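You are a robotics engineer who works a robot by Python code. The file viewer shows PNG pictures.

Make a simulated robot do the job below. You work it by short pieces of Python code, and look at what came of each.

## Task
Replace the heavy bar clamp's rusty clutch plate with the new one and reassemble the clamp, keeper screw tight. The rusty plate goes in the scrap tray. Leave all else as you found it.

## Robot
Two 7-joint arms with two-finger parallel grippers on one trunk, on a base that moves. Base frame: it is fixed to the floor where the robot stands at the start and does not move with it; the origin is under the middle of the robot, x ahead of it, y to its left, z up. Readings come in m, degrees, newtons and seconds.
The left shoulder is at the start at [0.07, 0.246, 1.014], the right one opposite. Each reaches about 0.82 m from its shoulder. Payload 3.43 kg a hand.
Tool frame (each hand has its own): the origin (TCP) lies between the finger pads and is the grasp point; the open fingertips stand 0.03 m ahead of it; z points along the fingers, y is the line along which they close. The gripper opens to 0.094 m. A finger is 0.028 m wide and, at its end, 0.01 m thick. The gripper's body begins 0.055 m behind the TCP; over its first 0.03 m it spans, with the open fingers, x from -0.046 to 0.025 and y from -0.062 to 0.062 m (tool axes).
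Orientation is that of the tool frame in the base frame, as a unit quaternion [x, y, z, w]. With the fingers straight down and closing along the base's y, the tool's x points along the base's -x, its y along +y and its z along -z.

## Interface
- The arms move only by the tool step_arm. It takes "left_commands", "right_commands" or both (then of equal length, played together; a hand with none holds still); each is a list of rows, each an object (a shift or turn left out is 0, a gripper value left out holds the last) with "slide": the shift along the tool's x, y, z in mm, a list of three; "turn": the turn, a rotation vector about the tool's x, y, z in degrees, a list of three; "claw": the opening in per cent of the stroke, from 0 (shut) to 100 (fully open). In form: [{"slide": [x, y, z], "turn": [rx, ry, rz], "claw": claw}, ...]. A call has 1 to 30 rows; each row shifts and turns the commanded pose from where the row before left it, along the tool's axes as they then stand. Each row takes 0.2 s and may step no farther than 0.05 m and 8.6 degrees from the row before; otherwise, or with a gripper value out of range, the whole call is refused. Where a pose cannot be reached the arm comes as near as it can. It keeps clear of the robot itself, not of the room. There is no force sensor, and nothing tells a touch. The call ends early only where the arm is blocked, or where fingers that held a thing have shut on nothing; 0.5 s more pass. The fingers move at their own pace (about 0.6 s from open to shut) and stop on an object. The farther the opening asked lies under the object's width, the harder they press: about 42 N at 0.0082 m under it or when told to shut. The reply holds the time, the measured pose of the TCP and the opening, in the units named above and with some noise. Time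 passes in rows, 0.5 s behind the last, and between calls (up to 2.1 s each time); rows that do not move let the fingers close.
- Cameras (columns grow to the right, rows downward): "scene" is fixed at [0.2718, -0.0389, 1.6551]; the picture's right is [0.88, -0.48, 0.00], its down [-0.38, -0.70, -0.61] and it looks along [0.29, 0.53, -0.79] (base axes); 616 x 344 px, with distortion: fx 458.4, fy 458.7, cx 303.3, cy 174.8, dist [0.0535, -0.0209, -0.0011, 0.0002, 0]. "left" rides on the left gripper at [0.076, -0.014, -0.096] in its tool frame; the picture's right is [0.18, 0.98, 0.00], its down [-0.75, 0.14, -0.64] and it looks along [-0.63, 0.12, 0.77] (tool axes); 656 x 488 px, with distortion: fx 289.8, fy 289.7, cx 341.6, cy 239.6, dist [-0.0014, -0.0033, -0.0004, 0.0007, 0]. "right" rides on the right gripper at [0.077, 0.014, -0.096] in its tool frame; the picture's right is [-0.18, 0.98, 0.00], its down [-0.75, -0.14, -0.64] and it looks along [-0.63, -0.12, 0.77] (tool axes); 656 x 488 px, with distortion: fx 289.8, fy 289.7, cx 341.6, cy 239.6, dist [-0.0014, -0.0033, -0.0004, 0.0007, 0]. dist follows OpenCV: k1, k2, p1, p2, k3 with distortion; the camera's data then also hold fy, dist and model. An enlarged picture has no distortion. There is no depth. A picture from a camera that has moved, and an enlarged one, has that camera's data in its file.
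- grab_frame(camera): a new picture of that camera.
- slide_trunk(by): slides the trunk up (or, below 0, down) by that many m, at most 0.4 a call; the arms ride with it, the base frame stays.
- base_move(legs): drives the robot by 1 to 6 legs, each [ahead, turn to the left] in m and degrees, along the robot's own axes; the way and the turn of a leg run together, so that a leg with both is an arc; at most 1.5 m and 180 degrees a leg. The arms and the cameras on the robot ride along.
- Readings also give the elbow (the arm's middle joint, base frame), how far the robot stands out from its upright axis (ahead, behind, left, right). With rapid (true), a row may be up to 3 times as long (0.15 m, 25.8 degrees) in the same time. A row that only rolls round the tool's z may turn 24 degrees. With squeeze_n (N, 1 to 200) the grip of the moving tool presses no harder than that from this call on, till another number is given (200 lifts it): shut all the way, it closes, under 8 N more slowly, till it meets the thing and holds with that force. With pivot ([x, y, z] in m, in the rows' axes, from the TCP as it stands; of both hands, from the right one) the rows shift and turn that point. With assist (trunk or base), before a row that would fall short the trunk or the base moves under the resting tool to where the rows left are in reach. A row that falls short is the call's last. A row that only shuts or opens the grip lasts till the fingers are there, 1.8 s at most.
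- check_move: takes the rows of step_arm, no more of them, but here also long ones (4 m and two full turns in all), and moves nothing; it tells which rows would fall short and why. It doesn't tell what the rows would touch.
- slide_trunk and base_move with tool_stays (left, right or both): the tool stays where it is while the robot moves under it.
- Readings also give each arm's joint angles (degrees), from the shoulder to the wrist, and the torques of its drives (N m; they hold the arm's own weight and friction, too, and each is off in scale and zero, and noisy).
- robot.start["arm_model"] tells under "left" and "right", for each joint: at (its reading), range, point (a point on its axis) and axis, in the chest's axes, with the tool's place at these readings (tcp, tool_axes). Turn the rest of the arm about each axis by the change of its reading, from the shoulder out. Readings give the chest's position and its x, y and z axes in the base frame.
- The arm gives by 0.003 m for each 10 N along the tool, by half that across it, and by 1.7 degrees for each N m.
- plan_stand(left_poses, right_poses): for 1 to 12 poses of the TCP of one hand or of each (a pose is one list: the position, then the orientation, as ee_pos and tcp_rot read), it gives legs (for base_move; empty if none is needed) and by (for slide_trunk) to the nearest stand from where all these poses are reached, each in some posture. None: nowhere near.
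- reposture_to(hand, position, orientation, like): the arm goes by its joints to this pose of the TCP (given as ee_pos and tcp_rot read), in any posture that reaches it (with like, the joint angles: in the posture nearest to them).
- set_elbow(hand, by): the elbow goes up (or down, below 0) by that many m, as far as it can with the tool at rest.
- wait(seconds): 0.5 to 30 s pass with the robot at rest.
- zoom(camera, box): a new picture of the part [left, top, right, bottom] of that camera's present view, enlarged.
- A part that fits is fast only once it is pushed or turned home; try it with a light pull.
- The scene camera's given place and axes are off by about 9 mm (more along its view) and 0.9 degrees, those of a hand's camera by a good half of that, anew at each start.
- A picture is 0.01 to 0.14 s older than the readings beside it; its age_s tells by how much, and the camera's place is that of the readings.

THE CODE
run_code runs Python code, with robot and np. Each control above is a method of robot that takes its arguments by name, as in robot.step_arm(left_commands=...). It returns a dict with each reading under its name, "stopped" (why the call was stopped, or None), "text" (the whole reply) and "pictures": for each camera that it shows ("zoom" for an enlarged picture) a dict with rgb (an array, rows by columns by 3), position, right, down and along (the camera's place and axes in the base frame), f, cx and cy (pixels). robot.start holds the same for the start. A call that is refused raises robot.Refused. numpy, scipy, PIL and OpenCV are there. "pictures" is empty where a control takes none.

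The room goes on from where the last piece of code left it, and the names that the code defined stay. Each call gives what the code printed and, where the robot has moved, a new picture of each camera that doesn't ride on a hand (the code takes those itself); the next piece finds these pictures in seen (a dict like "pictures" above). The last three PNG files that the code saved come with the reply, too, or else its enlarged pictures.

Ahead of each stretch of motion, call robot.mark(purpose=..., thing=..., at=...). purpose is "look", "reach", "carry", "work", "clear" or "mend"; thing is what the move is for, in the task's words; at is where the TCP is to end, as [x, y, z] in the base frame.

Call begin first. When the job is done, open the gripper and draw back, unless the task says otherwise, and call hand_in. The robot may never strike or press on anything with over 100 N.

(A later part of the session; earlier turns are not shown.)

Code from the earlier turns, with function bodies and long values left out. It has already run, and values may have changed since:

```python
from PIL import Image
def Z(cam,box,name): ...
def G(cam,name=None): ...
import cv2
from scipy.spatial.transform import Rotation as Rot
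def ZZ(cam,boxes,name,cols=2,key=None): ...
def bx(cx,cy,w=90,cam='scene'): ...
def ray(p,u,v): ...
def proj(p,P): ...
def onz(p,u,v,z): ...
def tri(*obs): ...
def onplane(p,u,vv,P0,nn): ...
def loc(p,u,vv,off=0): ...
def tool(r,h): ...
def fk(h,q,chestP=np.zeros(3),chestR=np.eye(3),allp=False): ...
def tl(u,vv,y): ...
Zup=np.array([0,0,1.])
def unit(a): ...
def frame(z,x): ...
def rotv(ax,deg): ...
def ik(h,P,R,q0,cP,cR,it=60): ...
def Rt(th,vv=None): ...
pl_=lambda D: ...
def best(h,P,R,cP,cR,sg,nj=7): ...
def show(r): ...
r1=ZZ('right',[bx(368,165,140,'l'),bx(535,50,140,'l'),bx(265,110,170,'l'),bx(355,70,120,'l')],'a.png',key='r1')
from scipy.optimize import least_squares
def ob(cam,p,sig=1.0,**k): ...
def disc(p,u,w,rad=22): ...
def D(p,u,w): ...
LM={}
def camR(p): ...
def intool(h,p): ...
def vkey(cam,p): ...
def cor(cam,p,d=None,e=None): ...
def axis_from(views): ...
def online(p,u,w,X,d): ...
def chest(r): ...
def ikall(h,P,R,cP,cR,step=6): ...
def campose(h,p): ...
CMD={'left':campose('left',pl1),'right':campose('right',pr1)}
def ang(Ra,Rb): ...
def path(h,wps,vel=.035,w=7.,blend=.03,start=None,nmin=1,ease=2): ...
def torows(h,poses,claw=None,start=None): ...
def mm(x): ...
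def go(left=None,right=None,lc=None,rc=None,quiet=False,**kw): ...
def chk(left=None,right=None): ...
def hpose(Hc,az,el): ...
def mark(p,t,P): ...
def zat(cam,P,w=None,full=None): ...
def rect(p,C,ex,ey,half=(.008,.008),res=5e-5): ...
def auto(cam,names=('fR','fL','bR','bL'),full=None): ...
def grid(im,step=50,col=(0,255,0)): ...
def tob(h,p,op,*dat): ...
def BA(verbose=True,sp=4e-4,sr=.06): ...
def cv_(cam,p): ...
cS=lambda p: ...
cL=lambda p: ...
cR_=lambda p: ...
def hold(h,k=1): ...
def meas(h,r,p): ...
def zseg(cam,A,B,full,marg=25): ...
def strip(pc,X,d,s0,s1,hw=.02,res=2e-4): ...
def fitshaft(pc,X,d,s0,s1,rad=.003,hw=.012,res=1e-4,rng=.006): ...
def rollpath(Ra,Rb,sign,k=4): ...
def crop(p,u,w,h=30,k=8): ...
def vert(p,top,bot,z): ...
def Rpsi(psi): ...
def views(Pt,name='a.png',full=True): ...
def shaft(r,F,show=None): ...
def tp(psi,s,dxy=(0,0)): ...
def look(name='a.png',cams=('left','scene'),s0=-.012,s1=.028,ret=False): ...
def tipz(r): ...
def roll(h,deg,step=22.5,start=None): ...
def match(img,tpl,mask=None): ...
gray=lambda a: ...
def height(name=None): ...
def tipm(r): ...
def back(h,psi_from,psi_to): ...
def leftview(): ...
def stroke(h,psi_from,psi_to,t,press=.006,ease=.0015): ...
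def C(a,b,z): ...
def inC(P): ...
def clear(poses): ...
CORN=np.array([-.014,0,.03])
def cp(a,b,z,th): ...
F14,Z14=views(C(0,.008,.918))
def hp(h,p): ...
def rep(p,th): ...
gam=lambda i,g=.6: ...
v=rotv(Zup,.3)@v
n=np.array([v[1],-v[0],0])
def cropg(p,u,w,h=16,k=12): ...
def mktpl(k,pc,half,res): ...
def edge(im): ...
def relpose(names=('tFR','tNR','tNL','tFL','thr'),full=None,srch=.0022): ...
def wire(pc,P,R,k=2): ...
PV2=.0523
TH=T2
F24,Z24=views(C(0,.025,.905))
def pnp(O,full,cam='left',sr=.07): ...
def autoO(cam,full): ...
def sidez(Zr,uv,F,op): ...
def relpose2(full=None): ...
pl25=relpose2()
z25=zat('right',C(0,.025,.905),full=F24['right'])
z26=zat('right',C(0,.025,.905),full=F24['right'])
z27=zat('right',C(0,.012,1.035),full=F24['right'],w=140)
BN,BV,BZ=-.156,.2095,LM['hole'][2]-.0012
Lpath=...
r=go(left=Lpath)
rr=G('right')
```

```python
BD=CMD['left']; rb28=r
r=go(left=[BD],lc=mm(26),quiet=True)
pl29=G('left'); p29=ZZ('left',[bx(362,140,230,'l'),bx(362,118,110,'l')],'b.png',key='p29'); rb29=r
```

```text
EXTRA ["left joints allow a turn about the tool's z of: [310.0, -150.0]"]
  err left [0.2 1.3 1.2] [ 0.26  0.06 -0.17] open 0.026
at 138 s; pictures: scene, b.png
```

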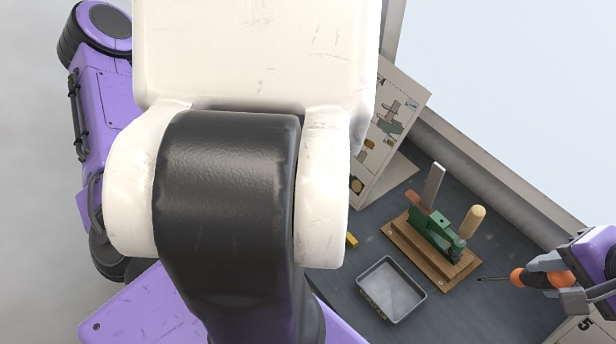

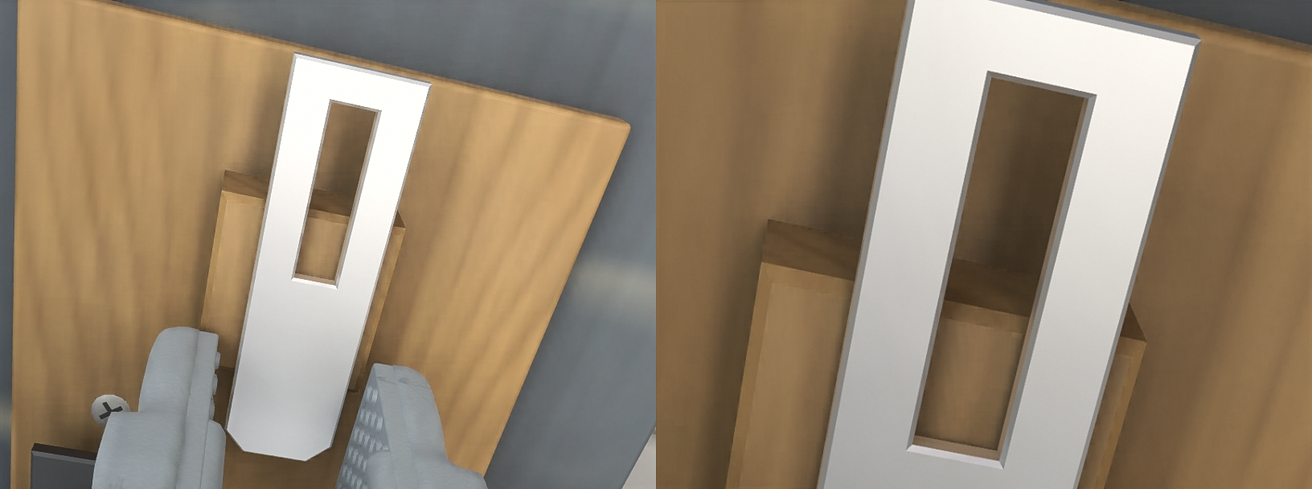

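```python
RG=cp(-.0003,PV2,.9005,TH)
Lpath=path('left',[cp(BN,BV,.87,3.6),cp(-.075,.085,.945,TH),cp(0,.058,.94,TH),cp(-.0003,PV2,.918,TH),cp(-.0003,PV2,.904,TH)],vel=.033,blend=[.025,.05,.015,.006])+[RG]
print(clear(Lpath)); chk(Lpath)
mark('reach','rusty clutch plate',RG[0])
r=go(left=Lpath)
pl30=G('left'); F30,Z30=views(C(0,.025,.905)); l30=ZZ('left',[bx(480,430,150,'l'),bx(362,140,230,'l')],'b.png',key='l30')
Image.fromarray(cropg(Z30['right'],339,160)).save('c.png')
```

```text
{'bar': (0.0048, 'body', 11), 'handle': (0.0213, 'cam', 12), 'board': (0.0204, 'block', 12)}
13 rows: every row is in reach
t 141.3 stopped None chest [0.2475, 0.0397, 1.1773]
left [0.6999, 0.3292, 0.9332] [0.76, -0.649, 0.015, 0.013] open 0.026 
   q [118.9, 24.5, 43.0, 94.8, -41.9, -65.5, 148.1] tau [17.24, 0.11, 6.92, -2.69, -0.04, 0.16, 0.03] elb [0.4395, 0.469, 1.2921]
right [0.6836, 0.0398, 1.0892] [-0.047, 0.975, 0.215, 0.009] open 0.0282 
   q [130.4, 61.8, 62.8, 127.4, 95.0, 73.4, -128.7] tau [11.74, -4.96, 8.44, -2.85, -0.03, -0.7, 0.11] elb [0.5884, -0.3588, 1.2696]
EXTRA ["left joints allow a turn about the tool's z of: [340.0, -70.0]"]
  err left [0.4 2.4 2.1] [ 0.22  0.05 -0.01] open 0.026
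at 141 s; pictures: scene, a.png, b.png, c.png
```

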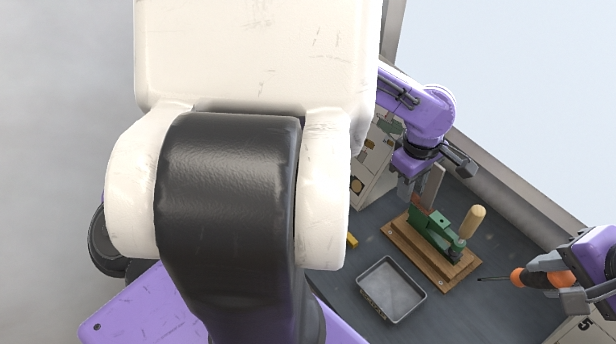

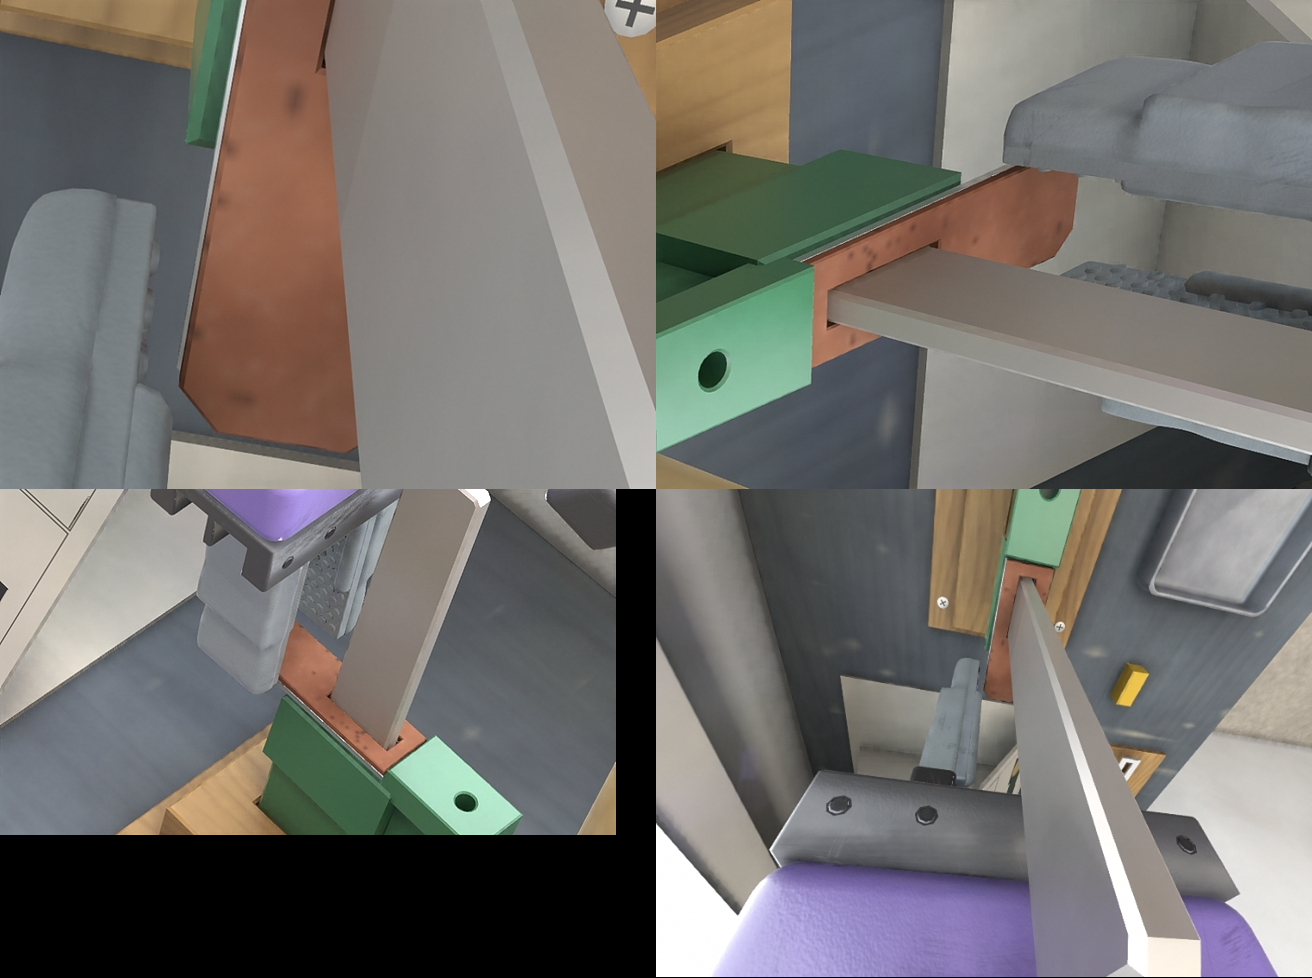

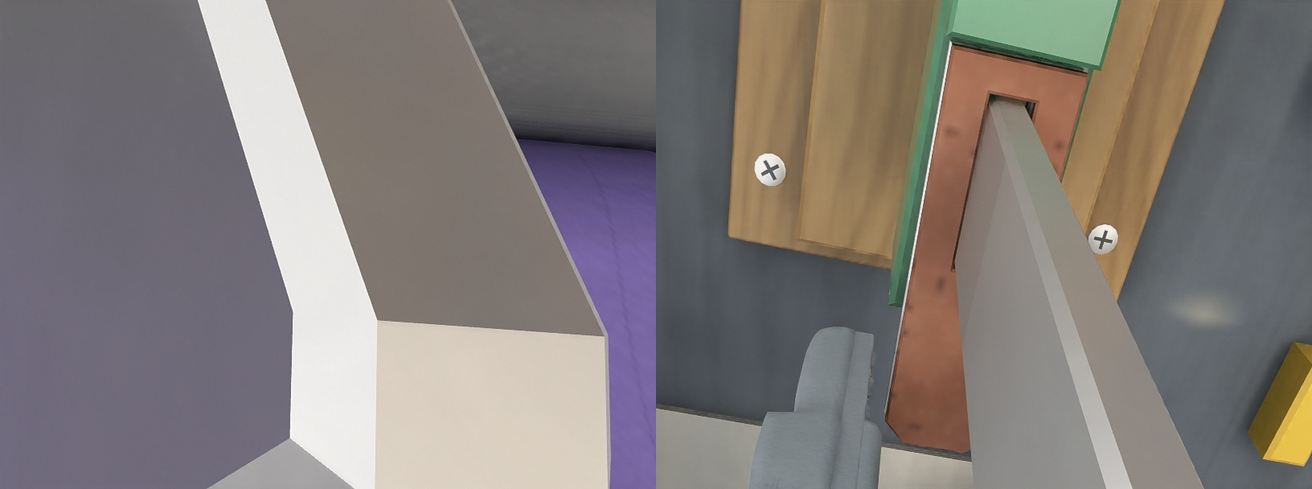

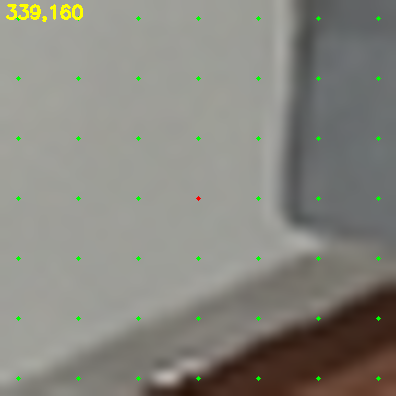

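```python
auto('left',('fL2',),pl30)
pnp(autoO('left',pl30)+[(l30[0],LM[k],np.array(u),5.) for k,u in(('barF',(377,320)),('barN',(604,337)))]+[(l30[1],LM['fL'],np.array([446.5,239.5]),1.)],pl30); rep(pl30,TH)
sidez(Z30['right'],(345.8,162.7),pl30,.026); sidez(z25,(345.5,186.5),pl25,.019)
Image.fromarray(grid(gam(rect(cL(l30[1]),C(0,.015,.9038),unit(v+.019*Zup),n,(.04,.014),6.667e-5)),15)).save('a.png')
```

```text
auto left [('fL2', [0.65, -1.21])]
pnp res [ 0.3 -0.2  0.6  1.1 -1.1 -0.8  0.6 -0.3 -0.1  1.5  0.5  0.8  1.1  0.6]
low corner [  0.06  54.01 901.87] cmd [ -0.3  52.3 900.5] rot err(n,v,z) [0.12 0.01 0.1 ]
model [-13.9   26.41 903.02] side view [-13.67  26.41 904.28]
model [-10.13  25.47 904.35] side view [ -9.84  25.47 905.66]
at 141 s; pictures: a.png
```

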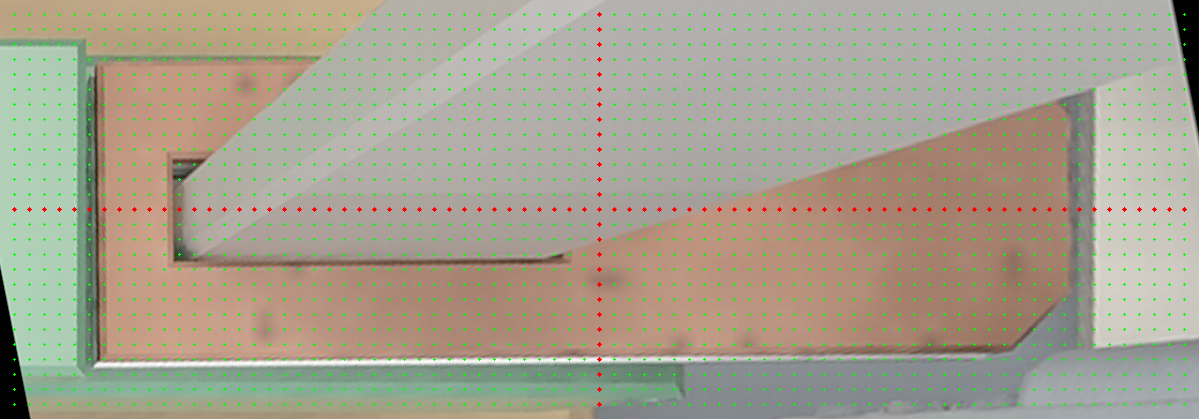

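```python
RG=cp(-.0005,PV2-.0008,.8995,TH)
r=go(left=[RG]*3,lc={2:0},quiet=True)
z31=zat('right',C(0,.025,.905),full=F24['right']); p31=ZZ('left',[bx(362,140,230,'l')],'b.png',key='p31')
if .018<r['left_opening']<.021:
    mark('carry','rusty clutch plate',cp(0,PV2,1.045,TH)[0])
    r=go(left=[cp(-.0004,PV2-.0006,.8995+z,TH) for z in(.0015,.0035,.006,.009)],quiet=True)
z32=zat('right',C(0,.025,.905),full=F24['right']); p32=ZZ('left',[bx(362,140,230,'l')],'b.png',key='p32')
Image.fromarray(np.vstack([np.hstack([z31['rgb'],z32['rgb']]),np.hstack([p31[0]['rgb'],p32[0]['rgb']])])).save('b.png')
```

```text
EXTRA ["left joints allow a turn about the tool's z of: [340.0, -70.0]"]
  err left [0.5 1.3 1.2] [ 0.22  0.05 -0.01] open 0.0186
EXTRA ["left joints allow a turn about the tool's z of: [350.0, -70.0]"]
  err left [-0.3  1.5 -0.6] [ 0.13  0.12 -0.09] open 0.0186
at 144 s; pictures: scene, b.png
```

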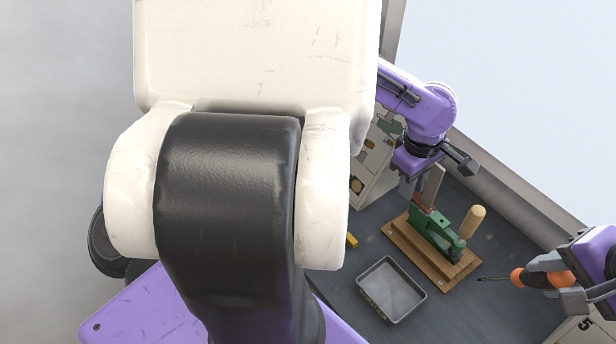

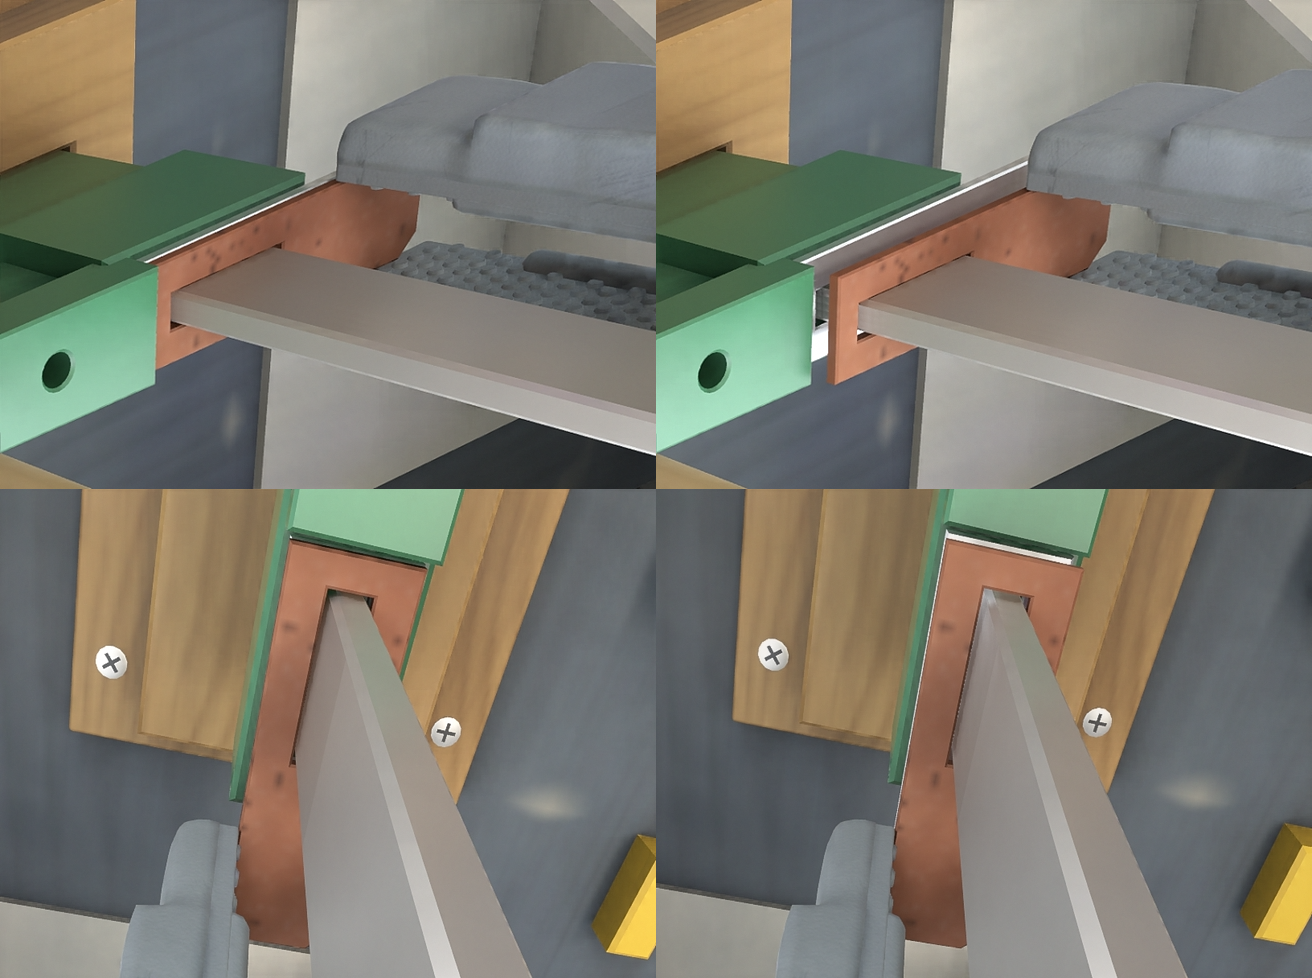

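```python
Lpath=[cp(-.0002,PV2-.001,.9125,TH)]; Lpath+=path('left',[cp(-.0002,PV2-.001,1.042,TH)],vel=.014,start=Lpath[-1],ease=1)
r=go(left=Lpath,quiet=True)
pl33=G('left','a.png'); p33=ZZ('left',[bx(362,140,230,'l'),bx(480,60,160,'l')],'b.png',key='p33')
pa,pb=cR_(r1[3]),cL(F14['left'])
for a,b in[((111,68),(556,78)),((485,53),(524,199)),((470,385),(438,185)),((137,398),(466,61))]:
    X,e=tri((pa,*a),(pb,*b)); print(inC(X),e)
```

```text
EXTRA ["left joints allow a turn about the tool's z of: [360.0, -70.0]"]
  err left [0.1 0.1 0.4] [ 0.13  0.12 -0.09] open 0.0186
[-176.46 -115.25  823.8 ] [1.9, 1.9]
[-177.68  -10.79  825.74] [0.1, 0.1]
[-93.29  -9.73 823.3 ] [0.0, 0.0]
[ -92.52 -113.4   823.54] [0.5, 0.5]
at 146 s; pictures: scene, a.png, b.png
```

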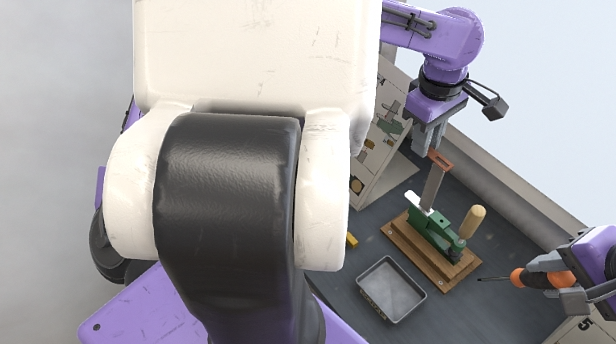

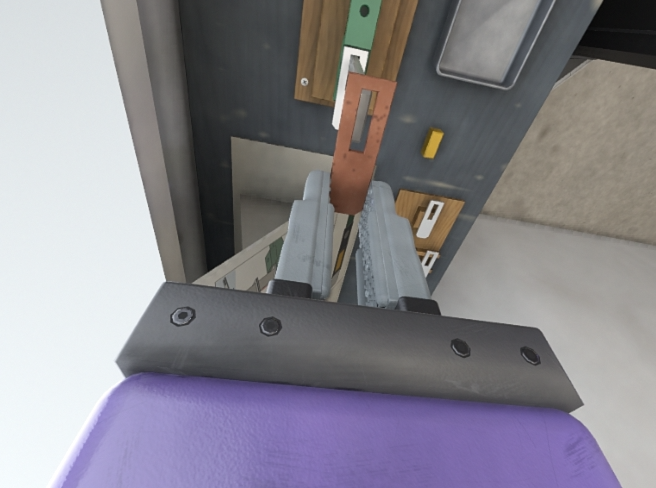

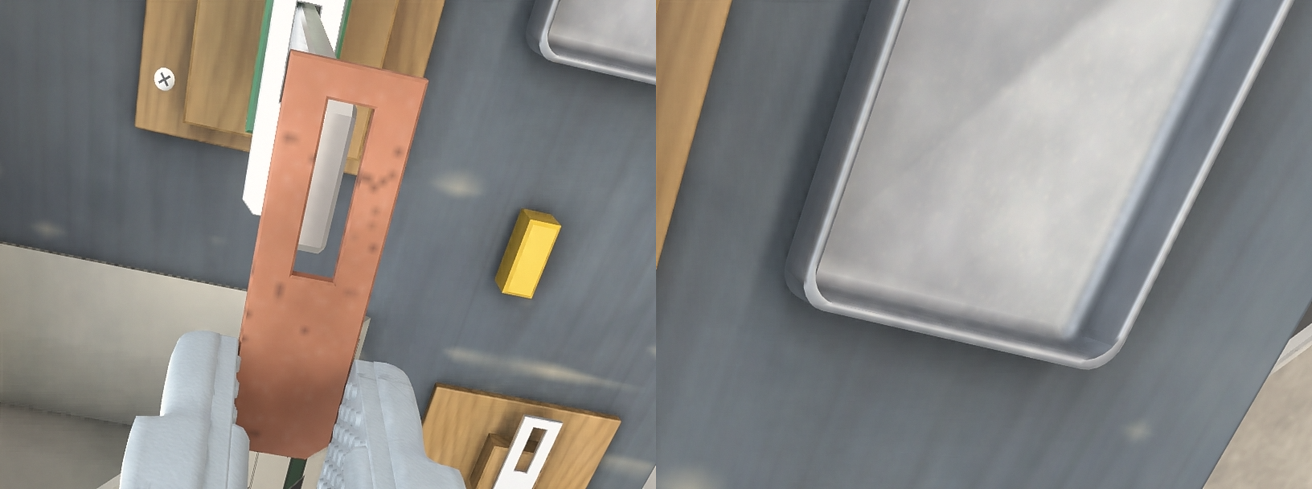

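```python
TN,TV,TZ=-.135,-.0265,.8022
Lpath=path('left',[cp(-.09,.01,1.04,3),cp(TN,TV,.93,3.6),cp(TN,TV,TZ+.008,3.6)],vel=.032,blend=[.05,.04],ease=2)+[cp(TN,TV,TZ+z,3.6) for z in(.003,.001,0)]
print(clear(Lpath)); chk(Lpath)
mark('carry','rusty clutch plate',Lpath[-1][0])
r=go(left=Lpath)
pl34=G('left','a.png'); p34=ZZ('left',[bx(362,140,230,'l')],'b.png',key='p34')
```

```text
{'bar': (0.0126, 'fing-', 1), 'handle': (0.0561, 'wrist', 11), 'board': (0.0793, 'fing-', 0)}
16 rows: every row is in reach
t 149.9 stopped None chest [0.2478, 0.0394, 1.1787]
left [0.5789, 0.2293, 0.8347] [0.76, -0.649, 0.023, 0.019] open 0.0186 
   q [128.1, -6.9, 24.2, 117.0, -40.6, -18.7, 150.0] tau [11.0, 2.51, 2.41, -0.38, 0.04, 0.1, 0.0] elb [0.4791, 0.3251, 1.3348]
right [0.6833, 0.0396, 1.0891] [-0.047, 0.975, 0.215, 0.009] open 0.0282 
   q [130.4, 61.8, 62.8, 127.4, 94.9, 73.3, -128.7] tau [11.68, -5.14, 8.46, -2.9, -0.04, -0.65, 0.1] elb [0.5884, -0.3588, 1.2696]
EXTRA ["left joints allow a turn about the tool's z of: [360.0, -60.0]"]
  err left [0.2 0.8 1.7] [ 0.19 -0.03 -0.  ] open 0.0186
at 150 s; pictures: scene, a.png, b.png
```

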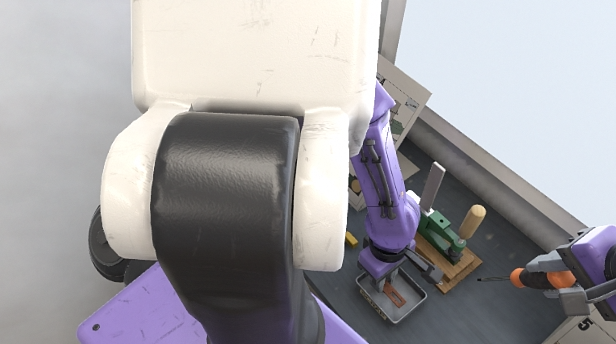

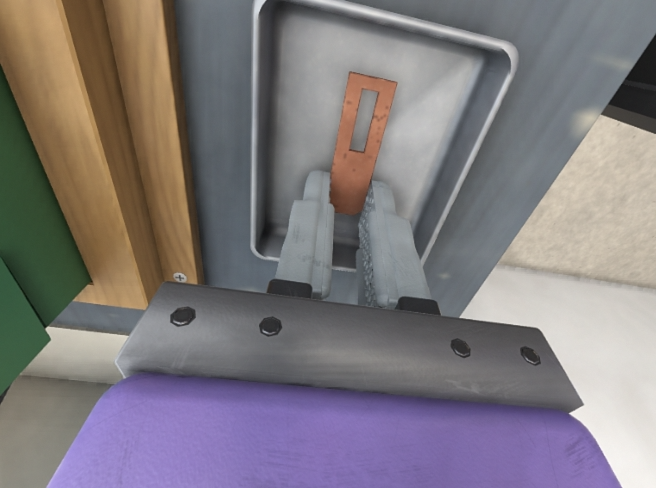

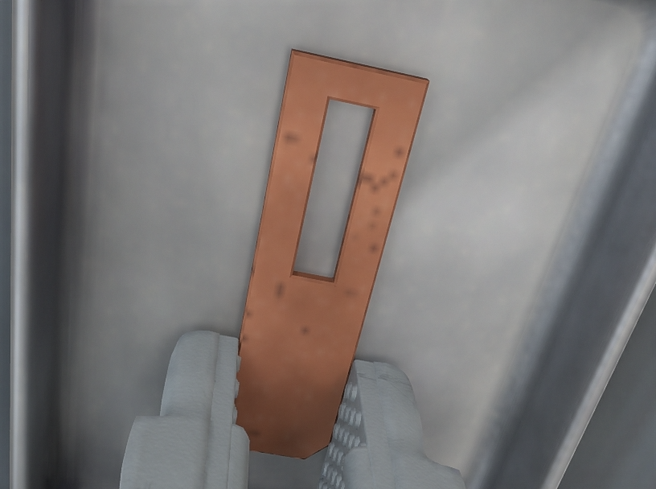

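```python
pc_=np.mean([inC(LM[k]) for k in('pNR','pFR','pT1','pT4')],0); print(pc_,{k:inC(LM[k]) for k in('pNR','pFR','pT1','pT4')})
NN=pc_[0]/1e3; NV=(inC(LM['pNR'])[1]+inC(LM['pFR'])[1])/2e3+.0178+.0515; NZ=pc_[2]/1e3-.0038
Lpath=hold('left',2)+path('left',[cp(TN,TV,.87,3.6),cp(-.16,.14,.88,3.6),cp(NN,NV,.865,3.6),cp(NN,NV,NZ+.006,3.6)],vel=.035,blend=[.025,.05,.025],ease=2)
print(clear(Lpath)); chk(Lpath)
mark('reach','new clutch plate',cp(NN,NV,NZ,3.6)[0])
r=go(left=Lpath,lc=mm(27))
pl35=G('left','a.png'); p35=ZZ('left',[bx(362,140,230,'l'),bx(362,110,110,'l')],'b.png',key='p35'); auto('left',('bR',),pl35)
```

```text
[-187.715   261.6525  818.6625] {'pNR': array([-197.66,  231.38,  818.43]), 'pFR': array([-178.15,  231.41,  818.72]), 'pT1': array([-177.64,  291.67,  819.11]), 'pT4': array([-197.41,  292.15,  818.39])}
{'bar': (0.0674, 'wrist', 3), 'handle': (0.0561, 'wrist', 0), 'board': (0.0918, 'fing-', 8)}
17 rows: every row is in reach
t 154.2 stopped None chest [0.2475, 0.0397, 1.1783]
left [0.4766, 0.5436, 0.8526] [0.76, -0.649, 0.023, 0.019] open 0.0267 
   q [147.2, 48.4, -12.8, 117.2, -53.0, -36.1, 108.0] tau [10.17, -7.55, 4.31, -1.85, -0.05, 0.14, -0.01] elb [0.2868, 0.5429, 1.3189]
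right [0.6831, 0.04, 1.0894] [-0.047, 0.975, 0.215, 0.009] open 0.0282 
   q [130.4, 61.8, 62.8, 127.4, 95.0, 73.3, -128.7] tau [11.74, -5.32, 8.41, -2.74, -0.08, -0.69, 0.13] elb [0.5884, -0.3588, 1.2696]
EXTRA ["left joints allow a turn about the tool's z of: [300.0, -160.0]"]
  err left [1.2 0.2 0.9] [ 0.19 -0.03 -0.  ] open 0.0267
auto left []
at 154 s; pictures: scene, a.png, b.png
```

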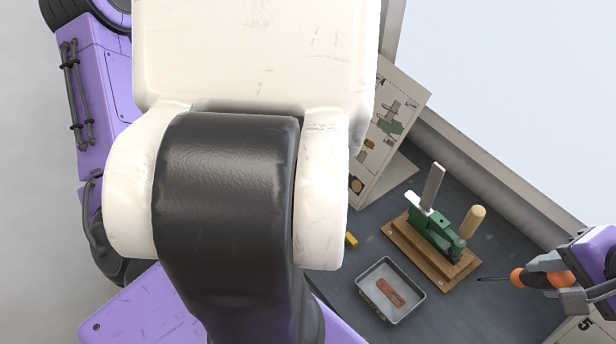

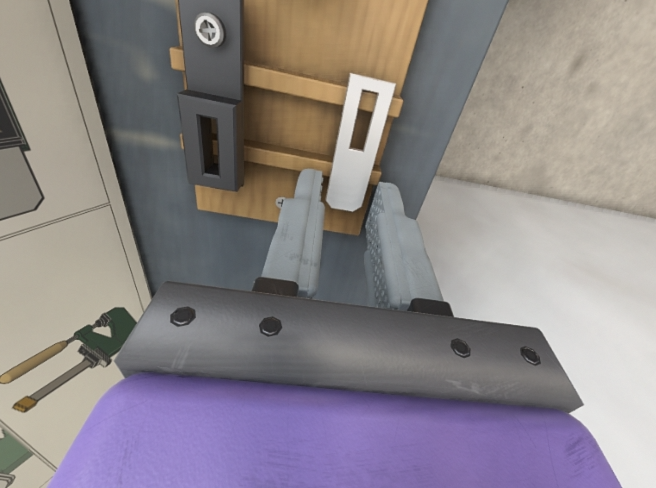

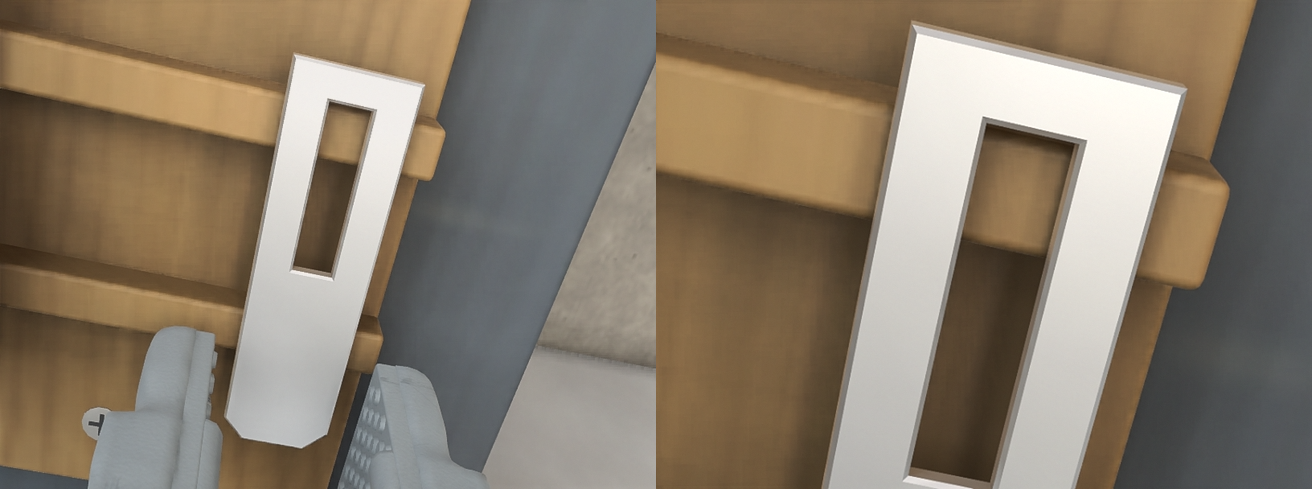

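```python
PM={'eF':(9.6,-17.65),'eN':(-9.6,-17.65),'sF':(3.95,-13.5),'sN':(-3.95,-13.5),'sF2':(3.95,13.5),'sN2':(-3.95,13.5),'tF':(10,42.8),'tN':(-10,42.8),'tF2':(6,46.9),'tN2':(-6,46.9)}
def platepose(obs,th,sr=.2,PM=PM):
    R0=Rt(th).T@np.column_stack([n,v,Zup]); O=[(cor('left',intool('left',p)),np.r_[PM[k],0][:3]*1e-3,np.array(u)) for p,d in obs for k,u in d.items()]
    f=lambda x:np.r_[np.concatenate([proj(pc,x[:3]+R0@Rot.from_rotvec(x[3:]).apply(X))-u for pc,X,u in O]),x[3:]/np.radians([sr,sr,5])]
    s=least_squares(f,[.04,0,.03,0,0,0],x_scale=1e-3); print('slot centre in tool',np.round(s.x[:3]*1e3,2),'rel. low corner (n,v,z)',np.round(R0.T@(s.x[:3]-CORN)*1e3,2),'rot',np.round(np.degrees(s.x[3:]),2),'rms',round(np.sqrt((s.fun**2).mean()),2)); return s.x
ref=platepose([(p29[1],dict(eN=(539,43),sF=(332,71),sN=(440,93),sF2=(251,449),sN2=(348,468))),(p29[0],dict(eF=(296,56),tF=(227,431),tN=(333,447),tF2=(245,454),tN2=(305,461)))],3.6)
cur=platepose([(p35[1],dict(eF=(260,32),eN=(524,93),sF=(327,116),sN=(430,140),sF2=(248,481))),(p35[0],dict(sN2=(333,280),tF=(224,416),tN=(327,434),tF2=(242,439),tN2=(302,448)))],3.6)
```

```text
slot centre in tool [39.45  0.13 29.21] rel. low corner (n,v,z) [ -0.13 -53.29   4.15] rot [ 0.09 -0.07  0.32] rms 1.14
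slot centre in tool [38.13  0.26 35.46] rel. low corner (n,v,z) [ -0.26 -52.37  -2.17] rot [ 0.01 -0.03 -0.28] rms 0.86
at 154 s; pictures: none, as the robot has not moved
```

```python
NG=cp(NN-.0002,NV,NZ+.0001,3.6)
r=go(left=[cp(NN-.0002,NV,NZ+.002,3.6),NG,NG,NG],lc={3:0},quiet=True)
pl36=G('left'); p36=ZZ('left',[bx(362,140,230,'l'),bx(362,113,115,'l')],'b.png',key='p36')
```

```text
EXTRA ["left joints allow a turn about the tool's z of: [300.0, -160.0]"]
  err left [ 0.7  1.  -0.2] [ 0.19 -0.03 -0.  ] open 0.019
at 156 s; pictures: scene, b.png
```

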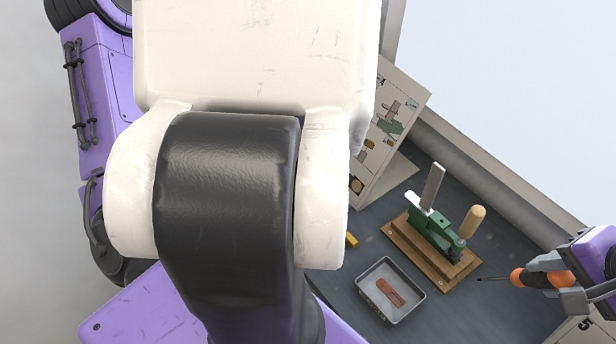

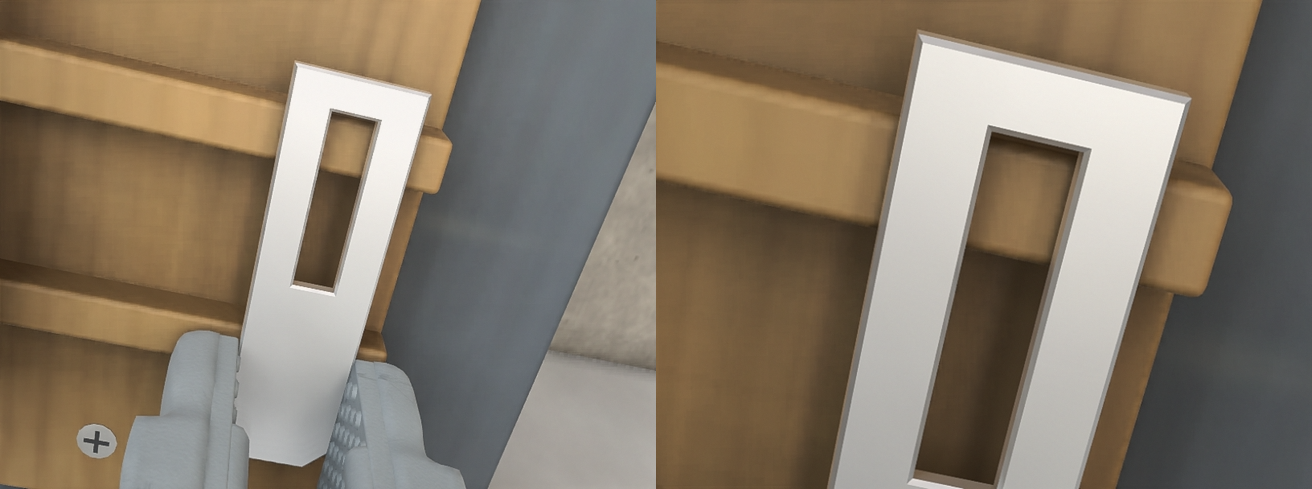

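```python
cur=platepose([(p36[1],dict(eF=(267,42),eN=(528,103),sF=(332,125),sN=(435,149),sF2=(252,485))),(p36[0],dict(sN2=(335,296),tN2=(302,467)))],3.6)
SL=cur[:3].copy(); R2=Rt(TH)
def sp(a,b,z): return C(a,b,z)-R2@SL,R2   # pose that puts the top of the slot's centre at a,b,z
ZB=np.mean([LM[k][2] for k in('tFR','tNR','tNL','tFL')]); print(ZB)
Lpath=path('left',[cp(NN,NV,.90,3.6),cp(-.09,.12,1.05,3),sp(-.0003,-.0007,1.075),sp(-.0003,-.0007,ZB+.0095)],vel=.032,blend=[.04,.06,.02],ease=2)+[sp(-.0003,-.0007,ZB+.0055)]
print(clear(Lpath)); chk(Lpath)
mark('carry','new clutch plate',sp(0,0,.9035)[0])
r=go(left=Lpath)
pl37=G('left'); p37=ZZ('left',[bx(362,140,230,'l'),bx(362,122,110,'l')],'b.png',key='p37'); z37=zat('right',C(0,.005,1.033),full=F24['right']); s37=zat('scene',C(0,.005,1.033),full=F24['scene']); Image.fromarray(np.hstack([z37['rgb'],cv2.resize(s37['rgb'][51:295,144:472],(656,489),interpolation=cv2.INTER_CUBIC)])).save('a.png')
```

```text
slot centre in tool [38.18  0.3  29.18] rel. low corner (n,v,z) [ -0.3  -52.03   4.1 ] rot [ 0.04 -0.04 -0.45] rms 0.81
1.0307701594406207
{'bar': (0.0136, 'fing-', 17), 'handle': (0.1051, 'fing+', 17), 'board': (0.0689, 'fing-', 17)}
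18 rows: every row is in reach
t 159.7 stopped None chest [0.2479, 0.0395, 1.1785]
left [0.6996, 0.3262, 1.063] [0.761, -0.648, 0.017, 0.014] open 0.019 
   q [145.1, 10.1, 26.5, 94.1, -4.8, -69.0, 129.9] tau [15.2, 0.61, 3.73, -5.97, 0.01, 0.13, 0.0] elb [0.4013, 0.391, 1.3982]
right [0.6834, 0.0397, 1.0892] [-0.047, 0.975, 0.215, 0.009] open 0.0282 
   q [130.4, 61.8, 62.8, 127.4, 94.9, 73.3, -128.7] tau [11.93, -5.0, 8.4, -2.74, -0.06, -0.69, 0.12] elb [0.5884, -0.3588, 1.2696]
EXTRA ["left joints allow a turn about the tool's z of: [360.0, -70.0]"]
  err left [-0.3  0.2 -0.8] [-0.02 -0.04  0.16] open 0.019
at 160 s; pictures: scene, b.png, a.png
```

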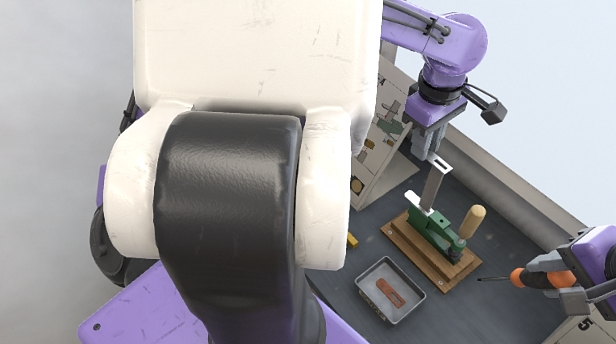

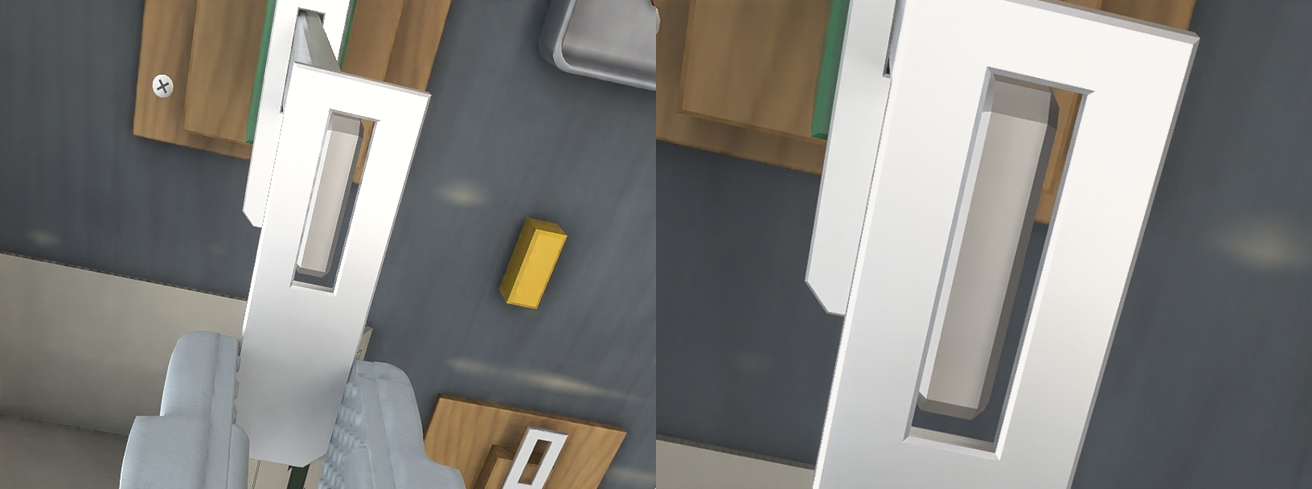

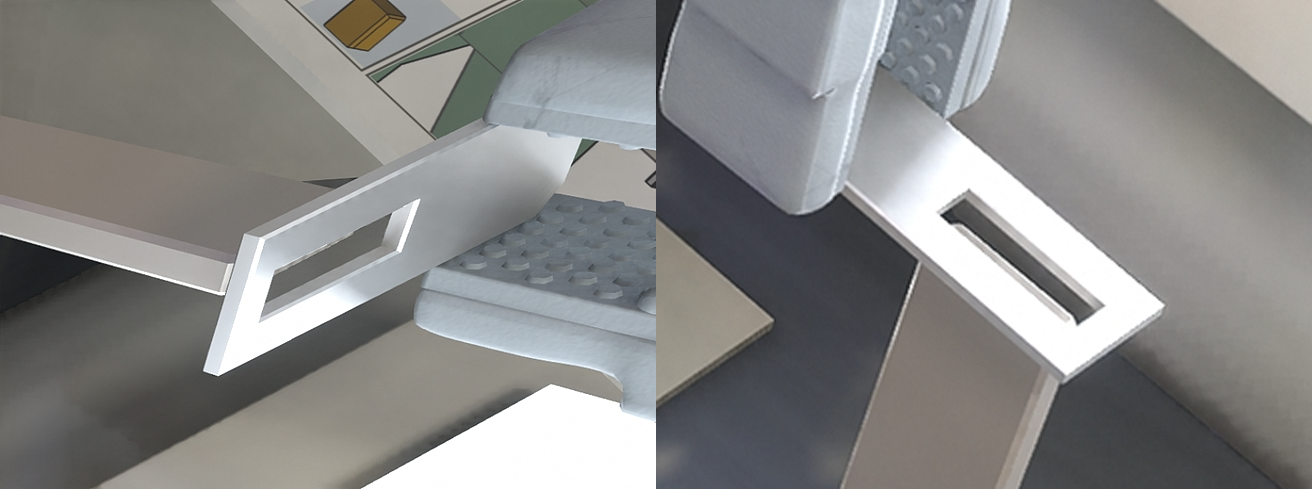

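```python
def slotoff(full,p,bar,slot,SL):
    auto('left',('fL2',),full); pnp(autoO('left',full)+[(p,LM[k],np.array(u),1.) for k,u in bar.items()],full)
    P,R=hp('left',full); S=P+R@SL; Q=np.array([inC(onz(cL(p),*u,S[2])) for u in slot]); print('slot',inC(S),'seen',Q.mean(0),'yaw',np.degrees(np.arctan2(-(Q[2:,0].mean()-Q[:2,0].mean()),Q[2:,1].mean()-Q[:2,1].mean())),'size',Q[[0,2],0].mean()-Q[[1,3],0].mean(),Q[2:,1].mean()-Q[:2,1].mean())
    B=np.mean([inC(LM[k]) for k in('tFR','tNR','tNL','tFL')],0); print('bar',B); return (Q.mean(0)-B)*1e-3
off=slotoff(pl37,p37[1],dict(tFR=(334,113),tNR=(391,125),tNL=(321,409),tFL=(271,400)),[(331,67),(439,90),(247,440),(343,460)],SL); print(off*1e3)
```

```text
auto left [('fL2', [1.28, 0.72])]
pnp res [ 0.7 -0.2 -0.2  0.3  0.   0.2  0.9  0.1 -1.  -0.6  0.6 -0.6  1.1  0.3  1.   0.7]
slot [  -0.29   -0.72 1035.59] seen [  -0.2175   -0.67   1035.59  ] yaw -0.24322536228616815 size 7.725 27.09
bar [   0.0025    0.2725 1030.77  ]
[-0.22   -0.9425  4.82  ]
at 160 s; pictures: 510_zoom.png
```

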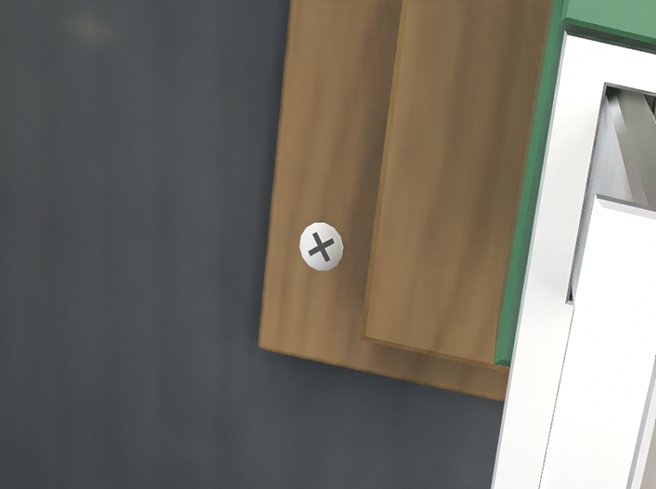

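```python
a_,b_=-.0001,.0001
r=go(left=[sp(a_,b_,ZB+z) for z in(.0048,.0035,.002,0,-.003,-.007)],quiet=True)
def plook():
    p=ZZ('left',[bx(362,122,110,'l')],'b.png')[0]; P,R=CMD['left']; z=zat('right',P+R@SL,full=F24['right']); Image.fromarray(np.hstack([p['rgb'],z['rgb']])).save('b.png'); return p
p38=plook()
```

```text
EXTRA ["left joints allow a turn about the tool's z of: [360.0, -70.0]"]
  err left [0.9 0.2 0.2] [-0.02 -0.04  0.16] open 0.019
at 161 s; pictures: scene, b.png
```

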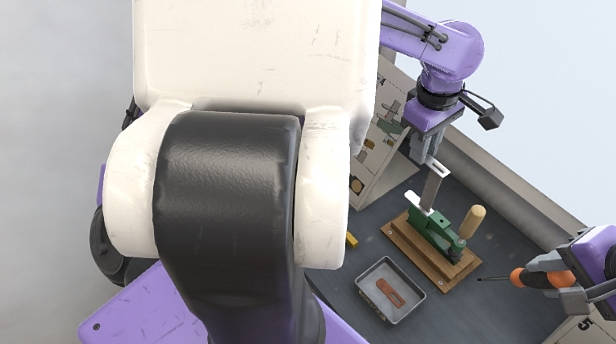

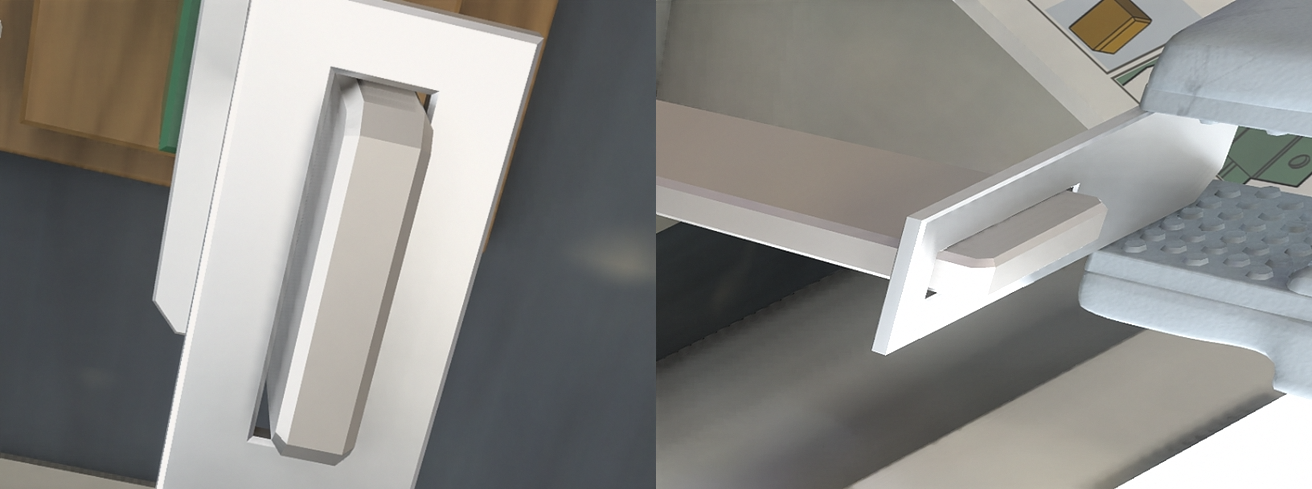

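```python
Lpath=path('left',[sp(-.0002,-.0003,.908)],vel=.014,ease=1)+[sp(-.0002,-.0003,z) for z in(.905,.9035,.9028)]
print(clear(Lpath))
r=go(left=Lpath); p39=plook(); pl39=G('left','a.png')
```

```text
{'bar': (0.0043, 'body', 10), 'handle': (0.0204, 'cam', 12), 'board': (0.0205, 'block', 12)}
t 164.4 stopped None chest [0.2477, 0.0394, 1.1782]
left [0.7002, 0.3269, 0.9302] [0.761, -0.648, 0.018, 0.013] open 0.019 
   q [130.4, 6.7, 22.8, 94.7, -15.6, -49.6, 126.1] tau [15.88, 0.91, 3.41, -4.52, 0.04, 0.03, 0.02] elb [0.4563, 0.3931, 1.3479]
right [0.6833, 0.0396, 1.0893] [-0.047, 0.975, 0.216, 0.009] open 0.0282 
   q [130.4, 61.8, 62.8, 127.4, 95.0, 73.3, -128.7] tau [11.96, -5.05, 8.38, -2.79, -0.07, -0.7, 0.12] elb [0.5884, -0.3588, 1.2696]
EXTRA ["left joints allow a turn about the tool's z of: [340.0, -70.0]"]
  err left [ 0.3  0.5 -0.1] [-0.   -0.21  0.16] open 0.019
at 164 s; pictures: scene, b.png, a.png
```

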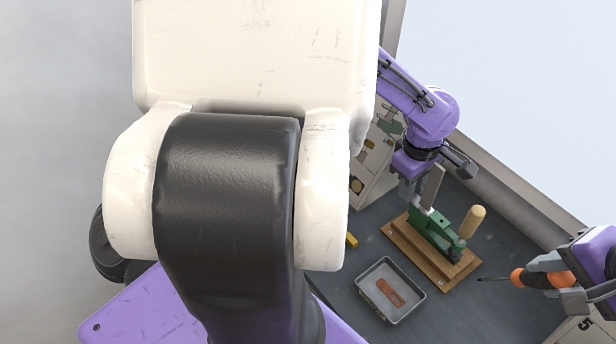

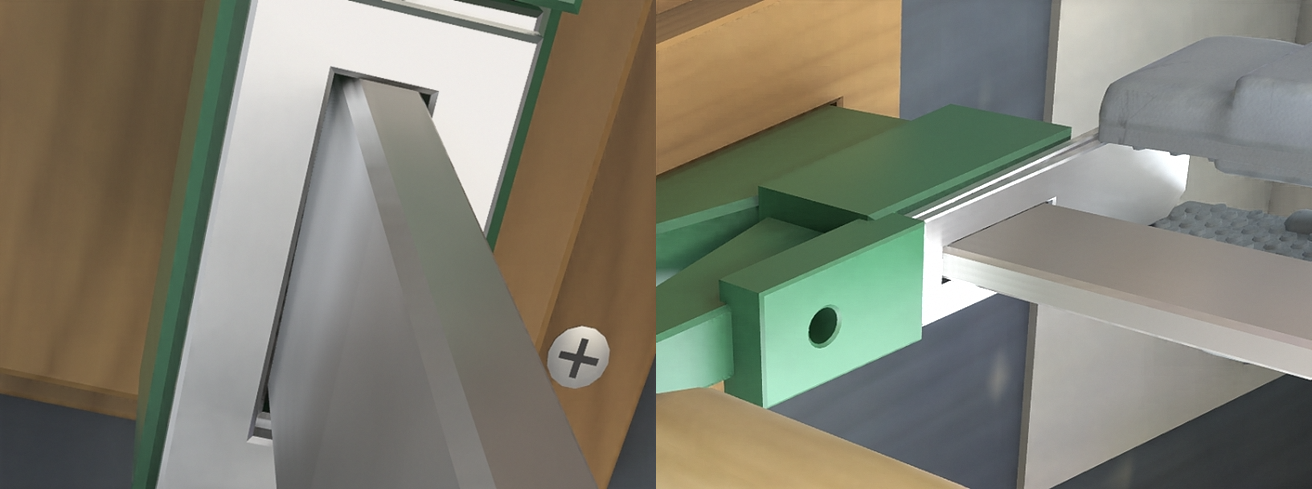

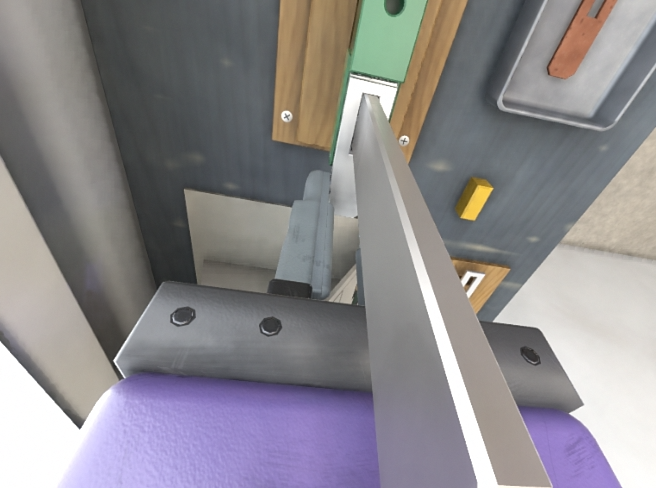

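```python
Lpath=hold('left',2)+path('left',[cp(0,.053,.918,TH),cp(0,.058,.942,TH),cp(-.075,.085,.945,TH),cp(BN,BV,.87,3.6),cp(BN,BV,BZ+.006,3.6)],vel=.033,blend=[.006,.015,.05,.025])
print(clear(Lpath)); chk(Lpath)
mark('reach','top clutch plate',BD[0])
r=go(left=Lpath,lc=mm(26))
pl40=G('left'); p40=ZZ('left',[bx(362,140,230,'l'),bx(362,115,115,'l')],'b.png',key='p40'); z40=zat('right',C(0,.025,.905),full=F24['right']); Image.fromarray(z40['rgb']).save('a.png')
```

```text
{'bar': (0.0044, 'body', 1), 'handle': (0.0204, 'cam', 1), 'board': (0.0205, 'block', 0)}
14 rows: every row is in reach
t 168.0 stopped None chest [0.2476, 0.0398, 1.1786]
left [0.5203, 0.4609, 0.8552] [0.761, -0.648, 0.024, 0.018] open 0.026 
   q [138.0, 27.5, -2.9, 121.5, -41.4, -23.7, 111.5] tau [12.37, -4.39, 3.24, -1.98, 0.07, 0.16, 0.06] elb [0.3769, 0.4824, 1.3523]
right [0.6832, 0.0401, 1.0894] [-0.047, 0.975, 0.215, 0.009] open 0.0282 
   q [130.4, 61.8, 62.8, 127.4, 94.9, 73.3, -128.7] tau [11.55, -5.19, 8.43, -2.82, -0.07, -0.69, 0.11] elb [0.5884, -0.3588, 1.2696]
EXTRA ["left joints allow a turn about the tool's z of: [310.0, -150.0]"]
  err left [-0.7  2.6 -0.2] [ 0.2  -0.18  0.16] open 0.026
at 168 s; pictures: scene, b.png, a.png
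```

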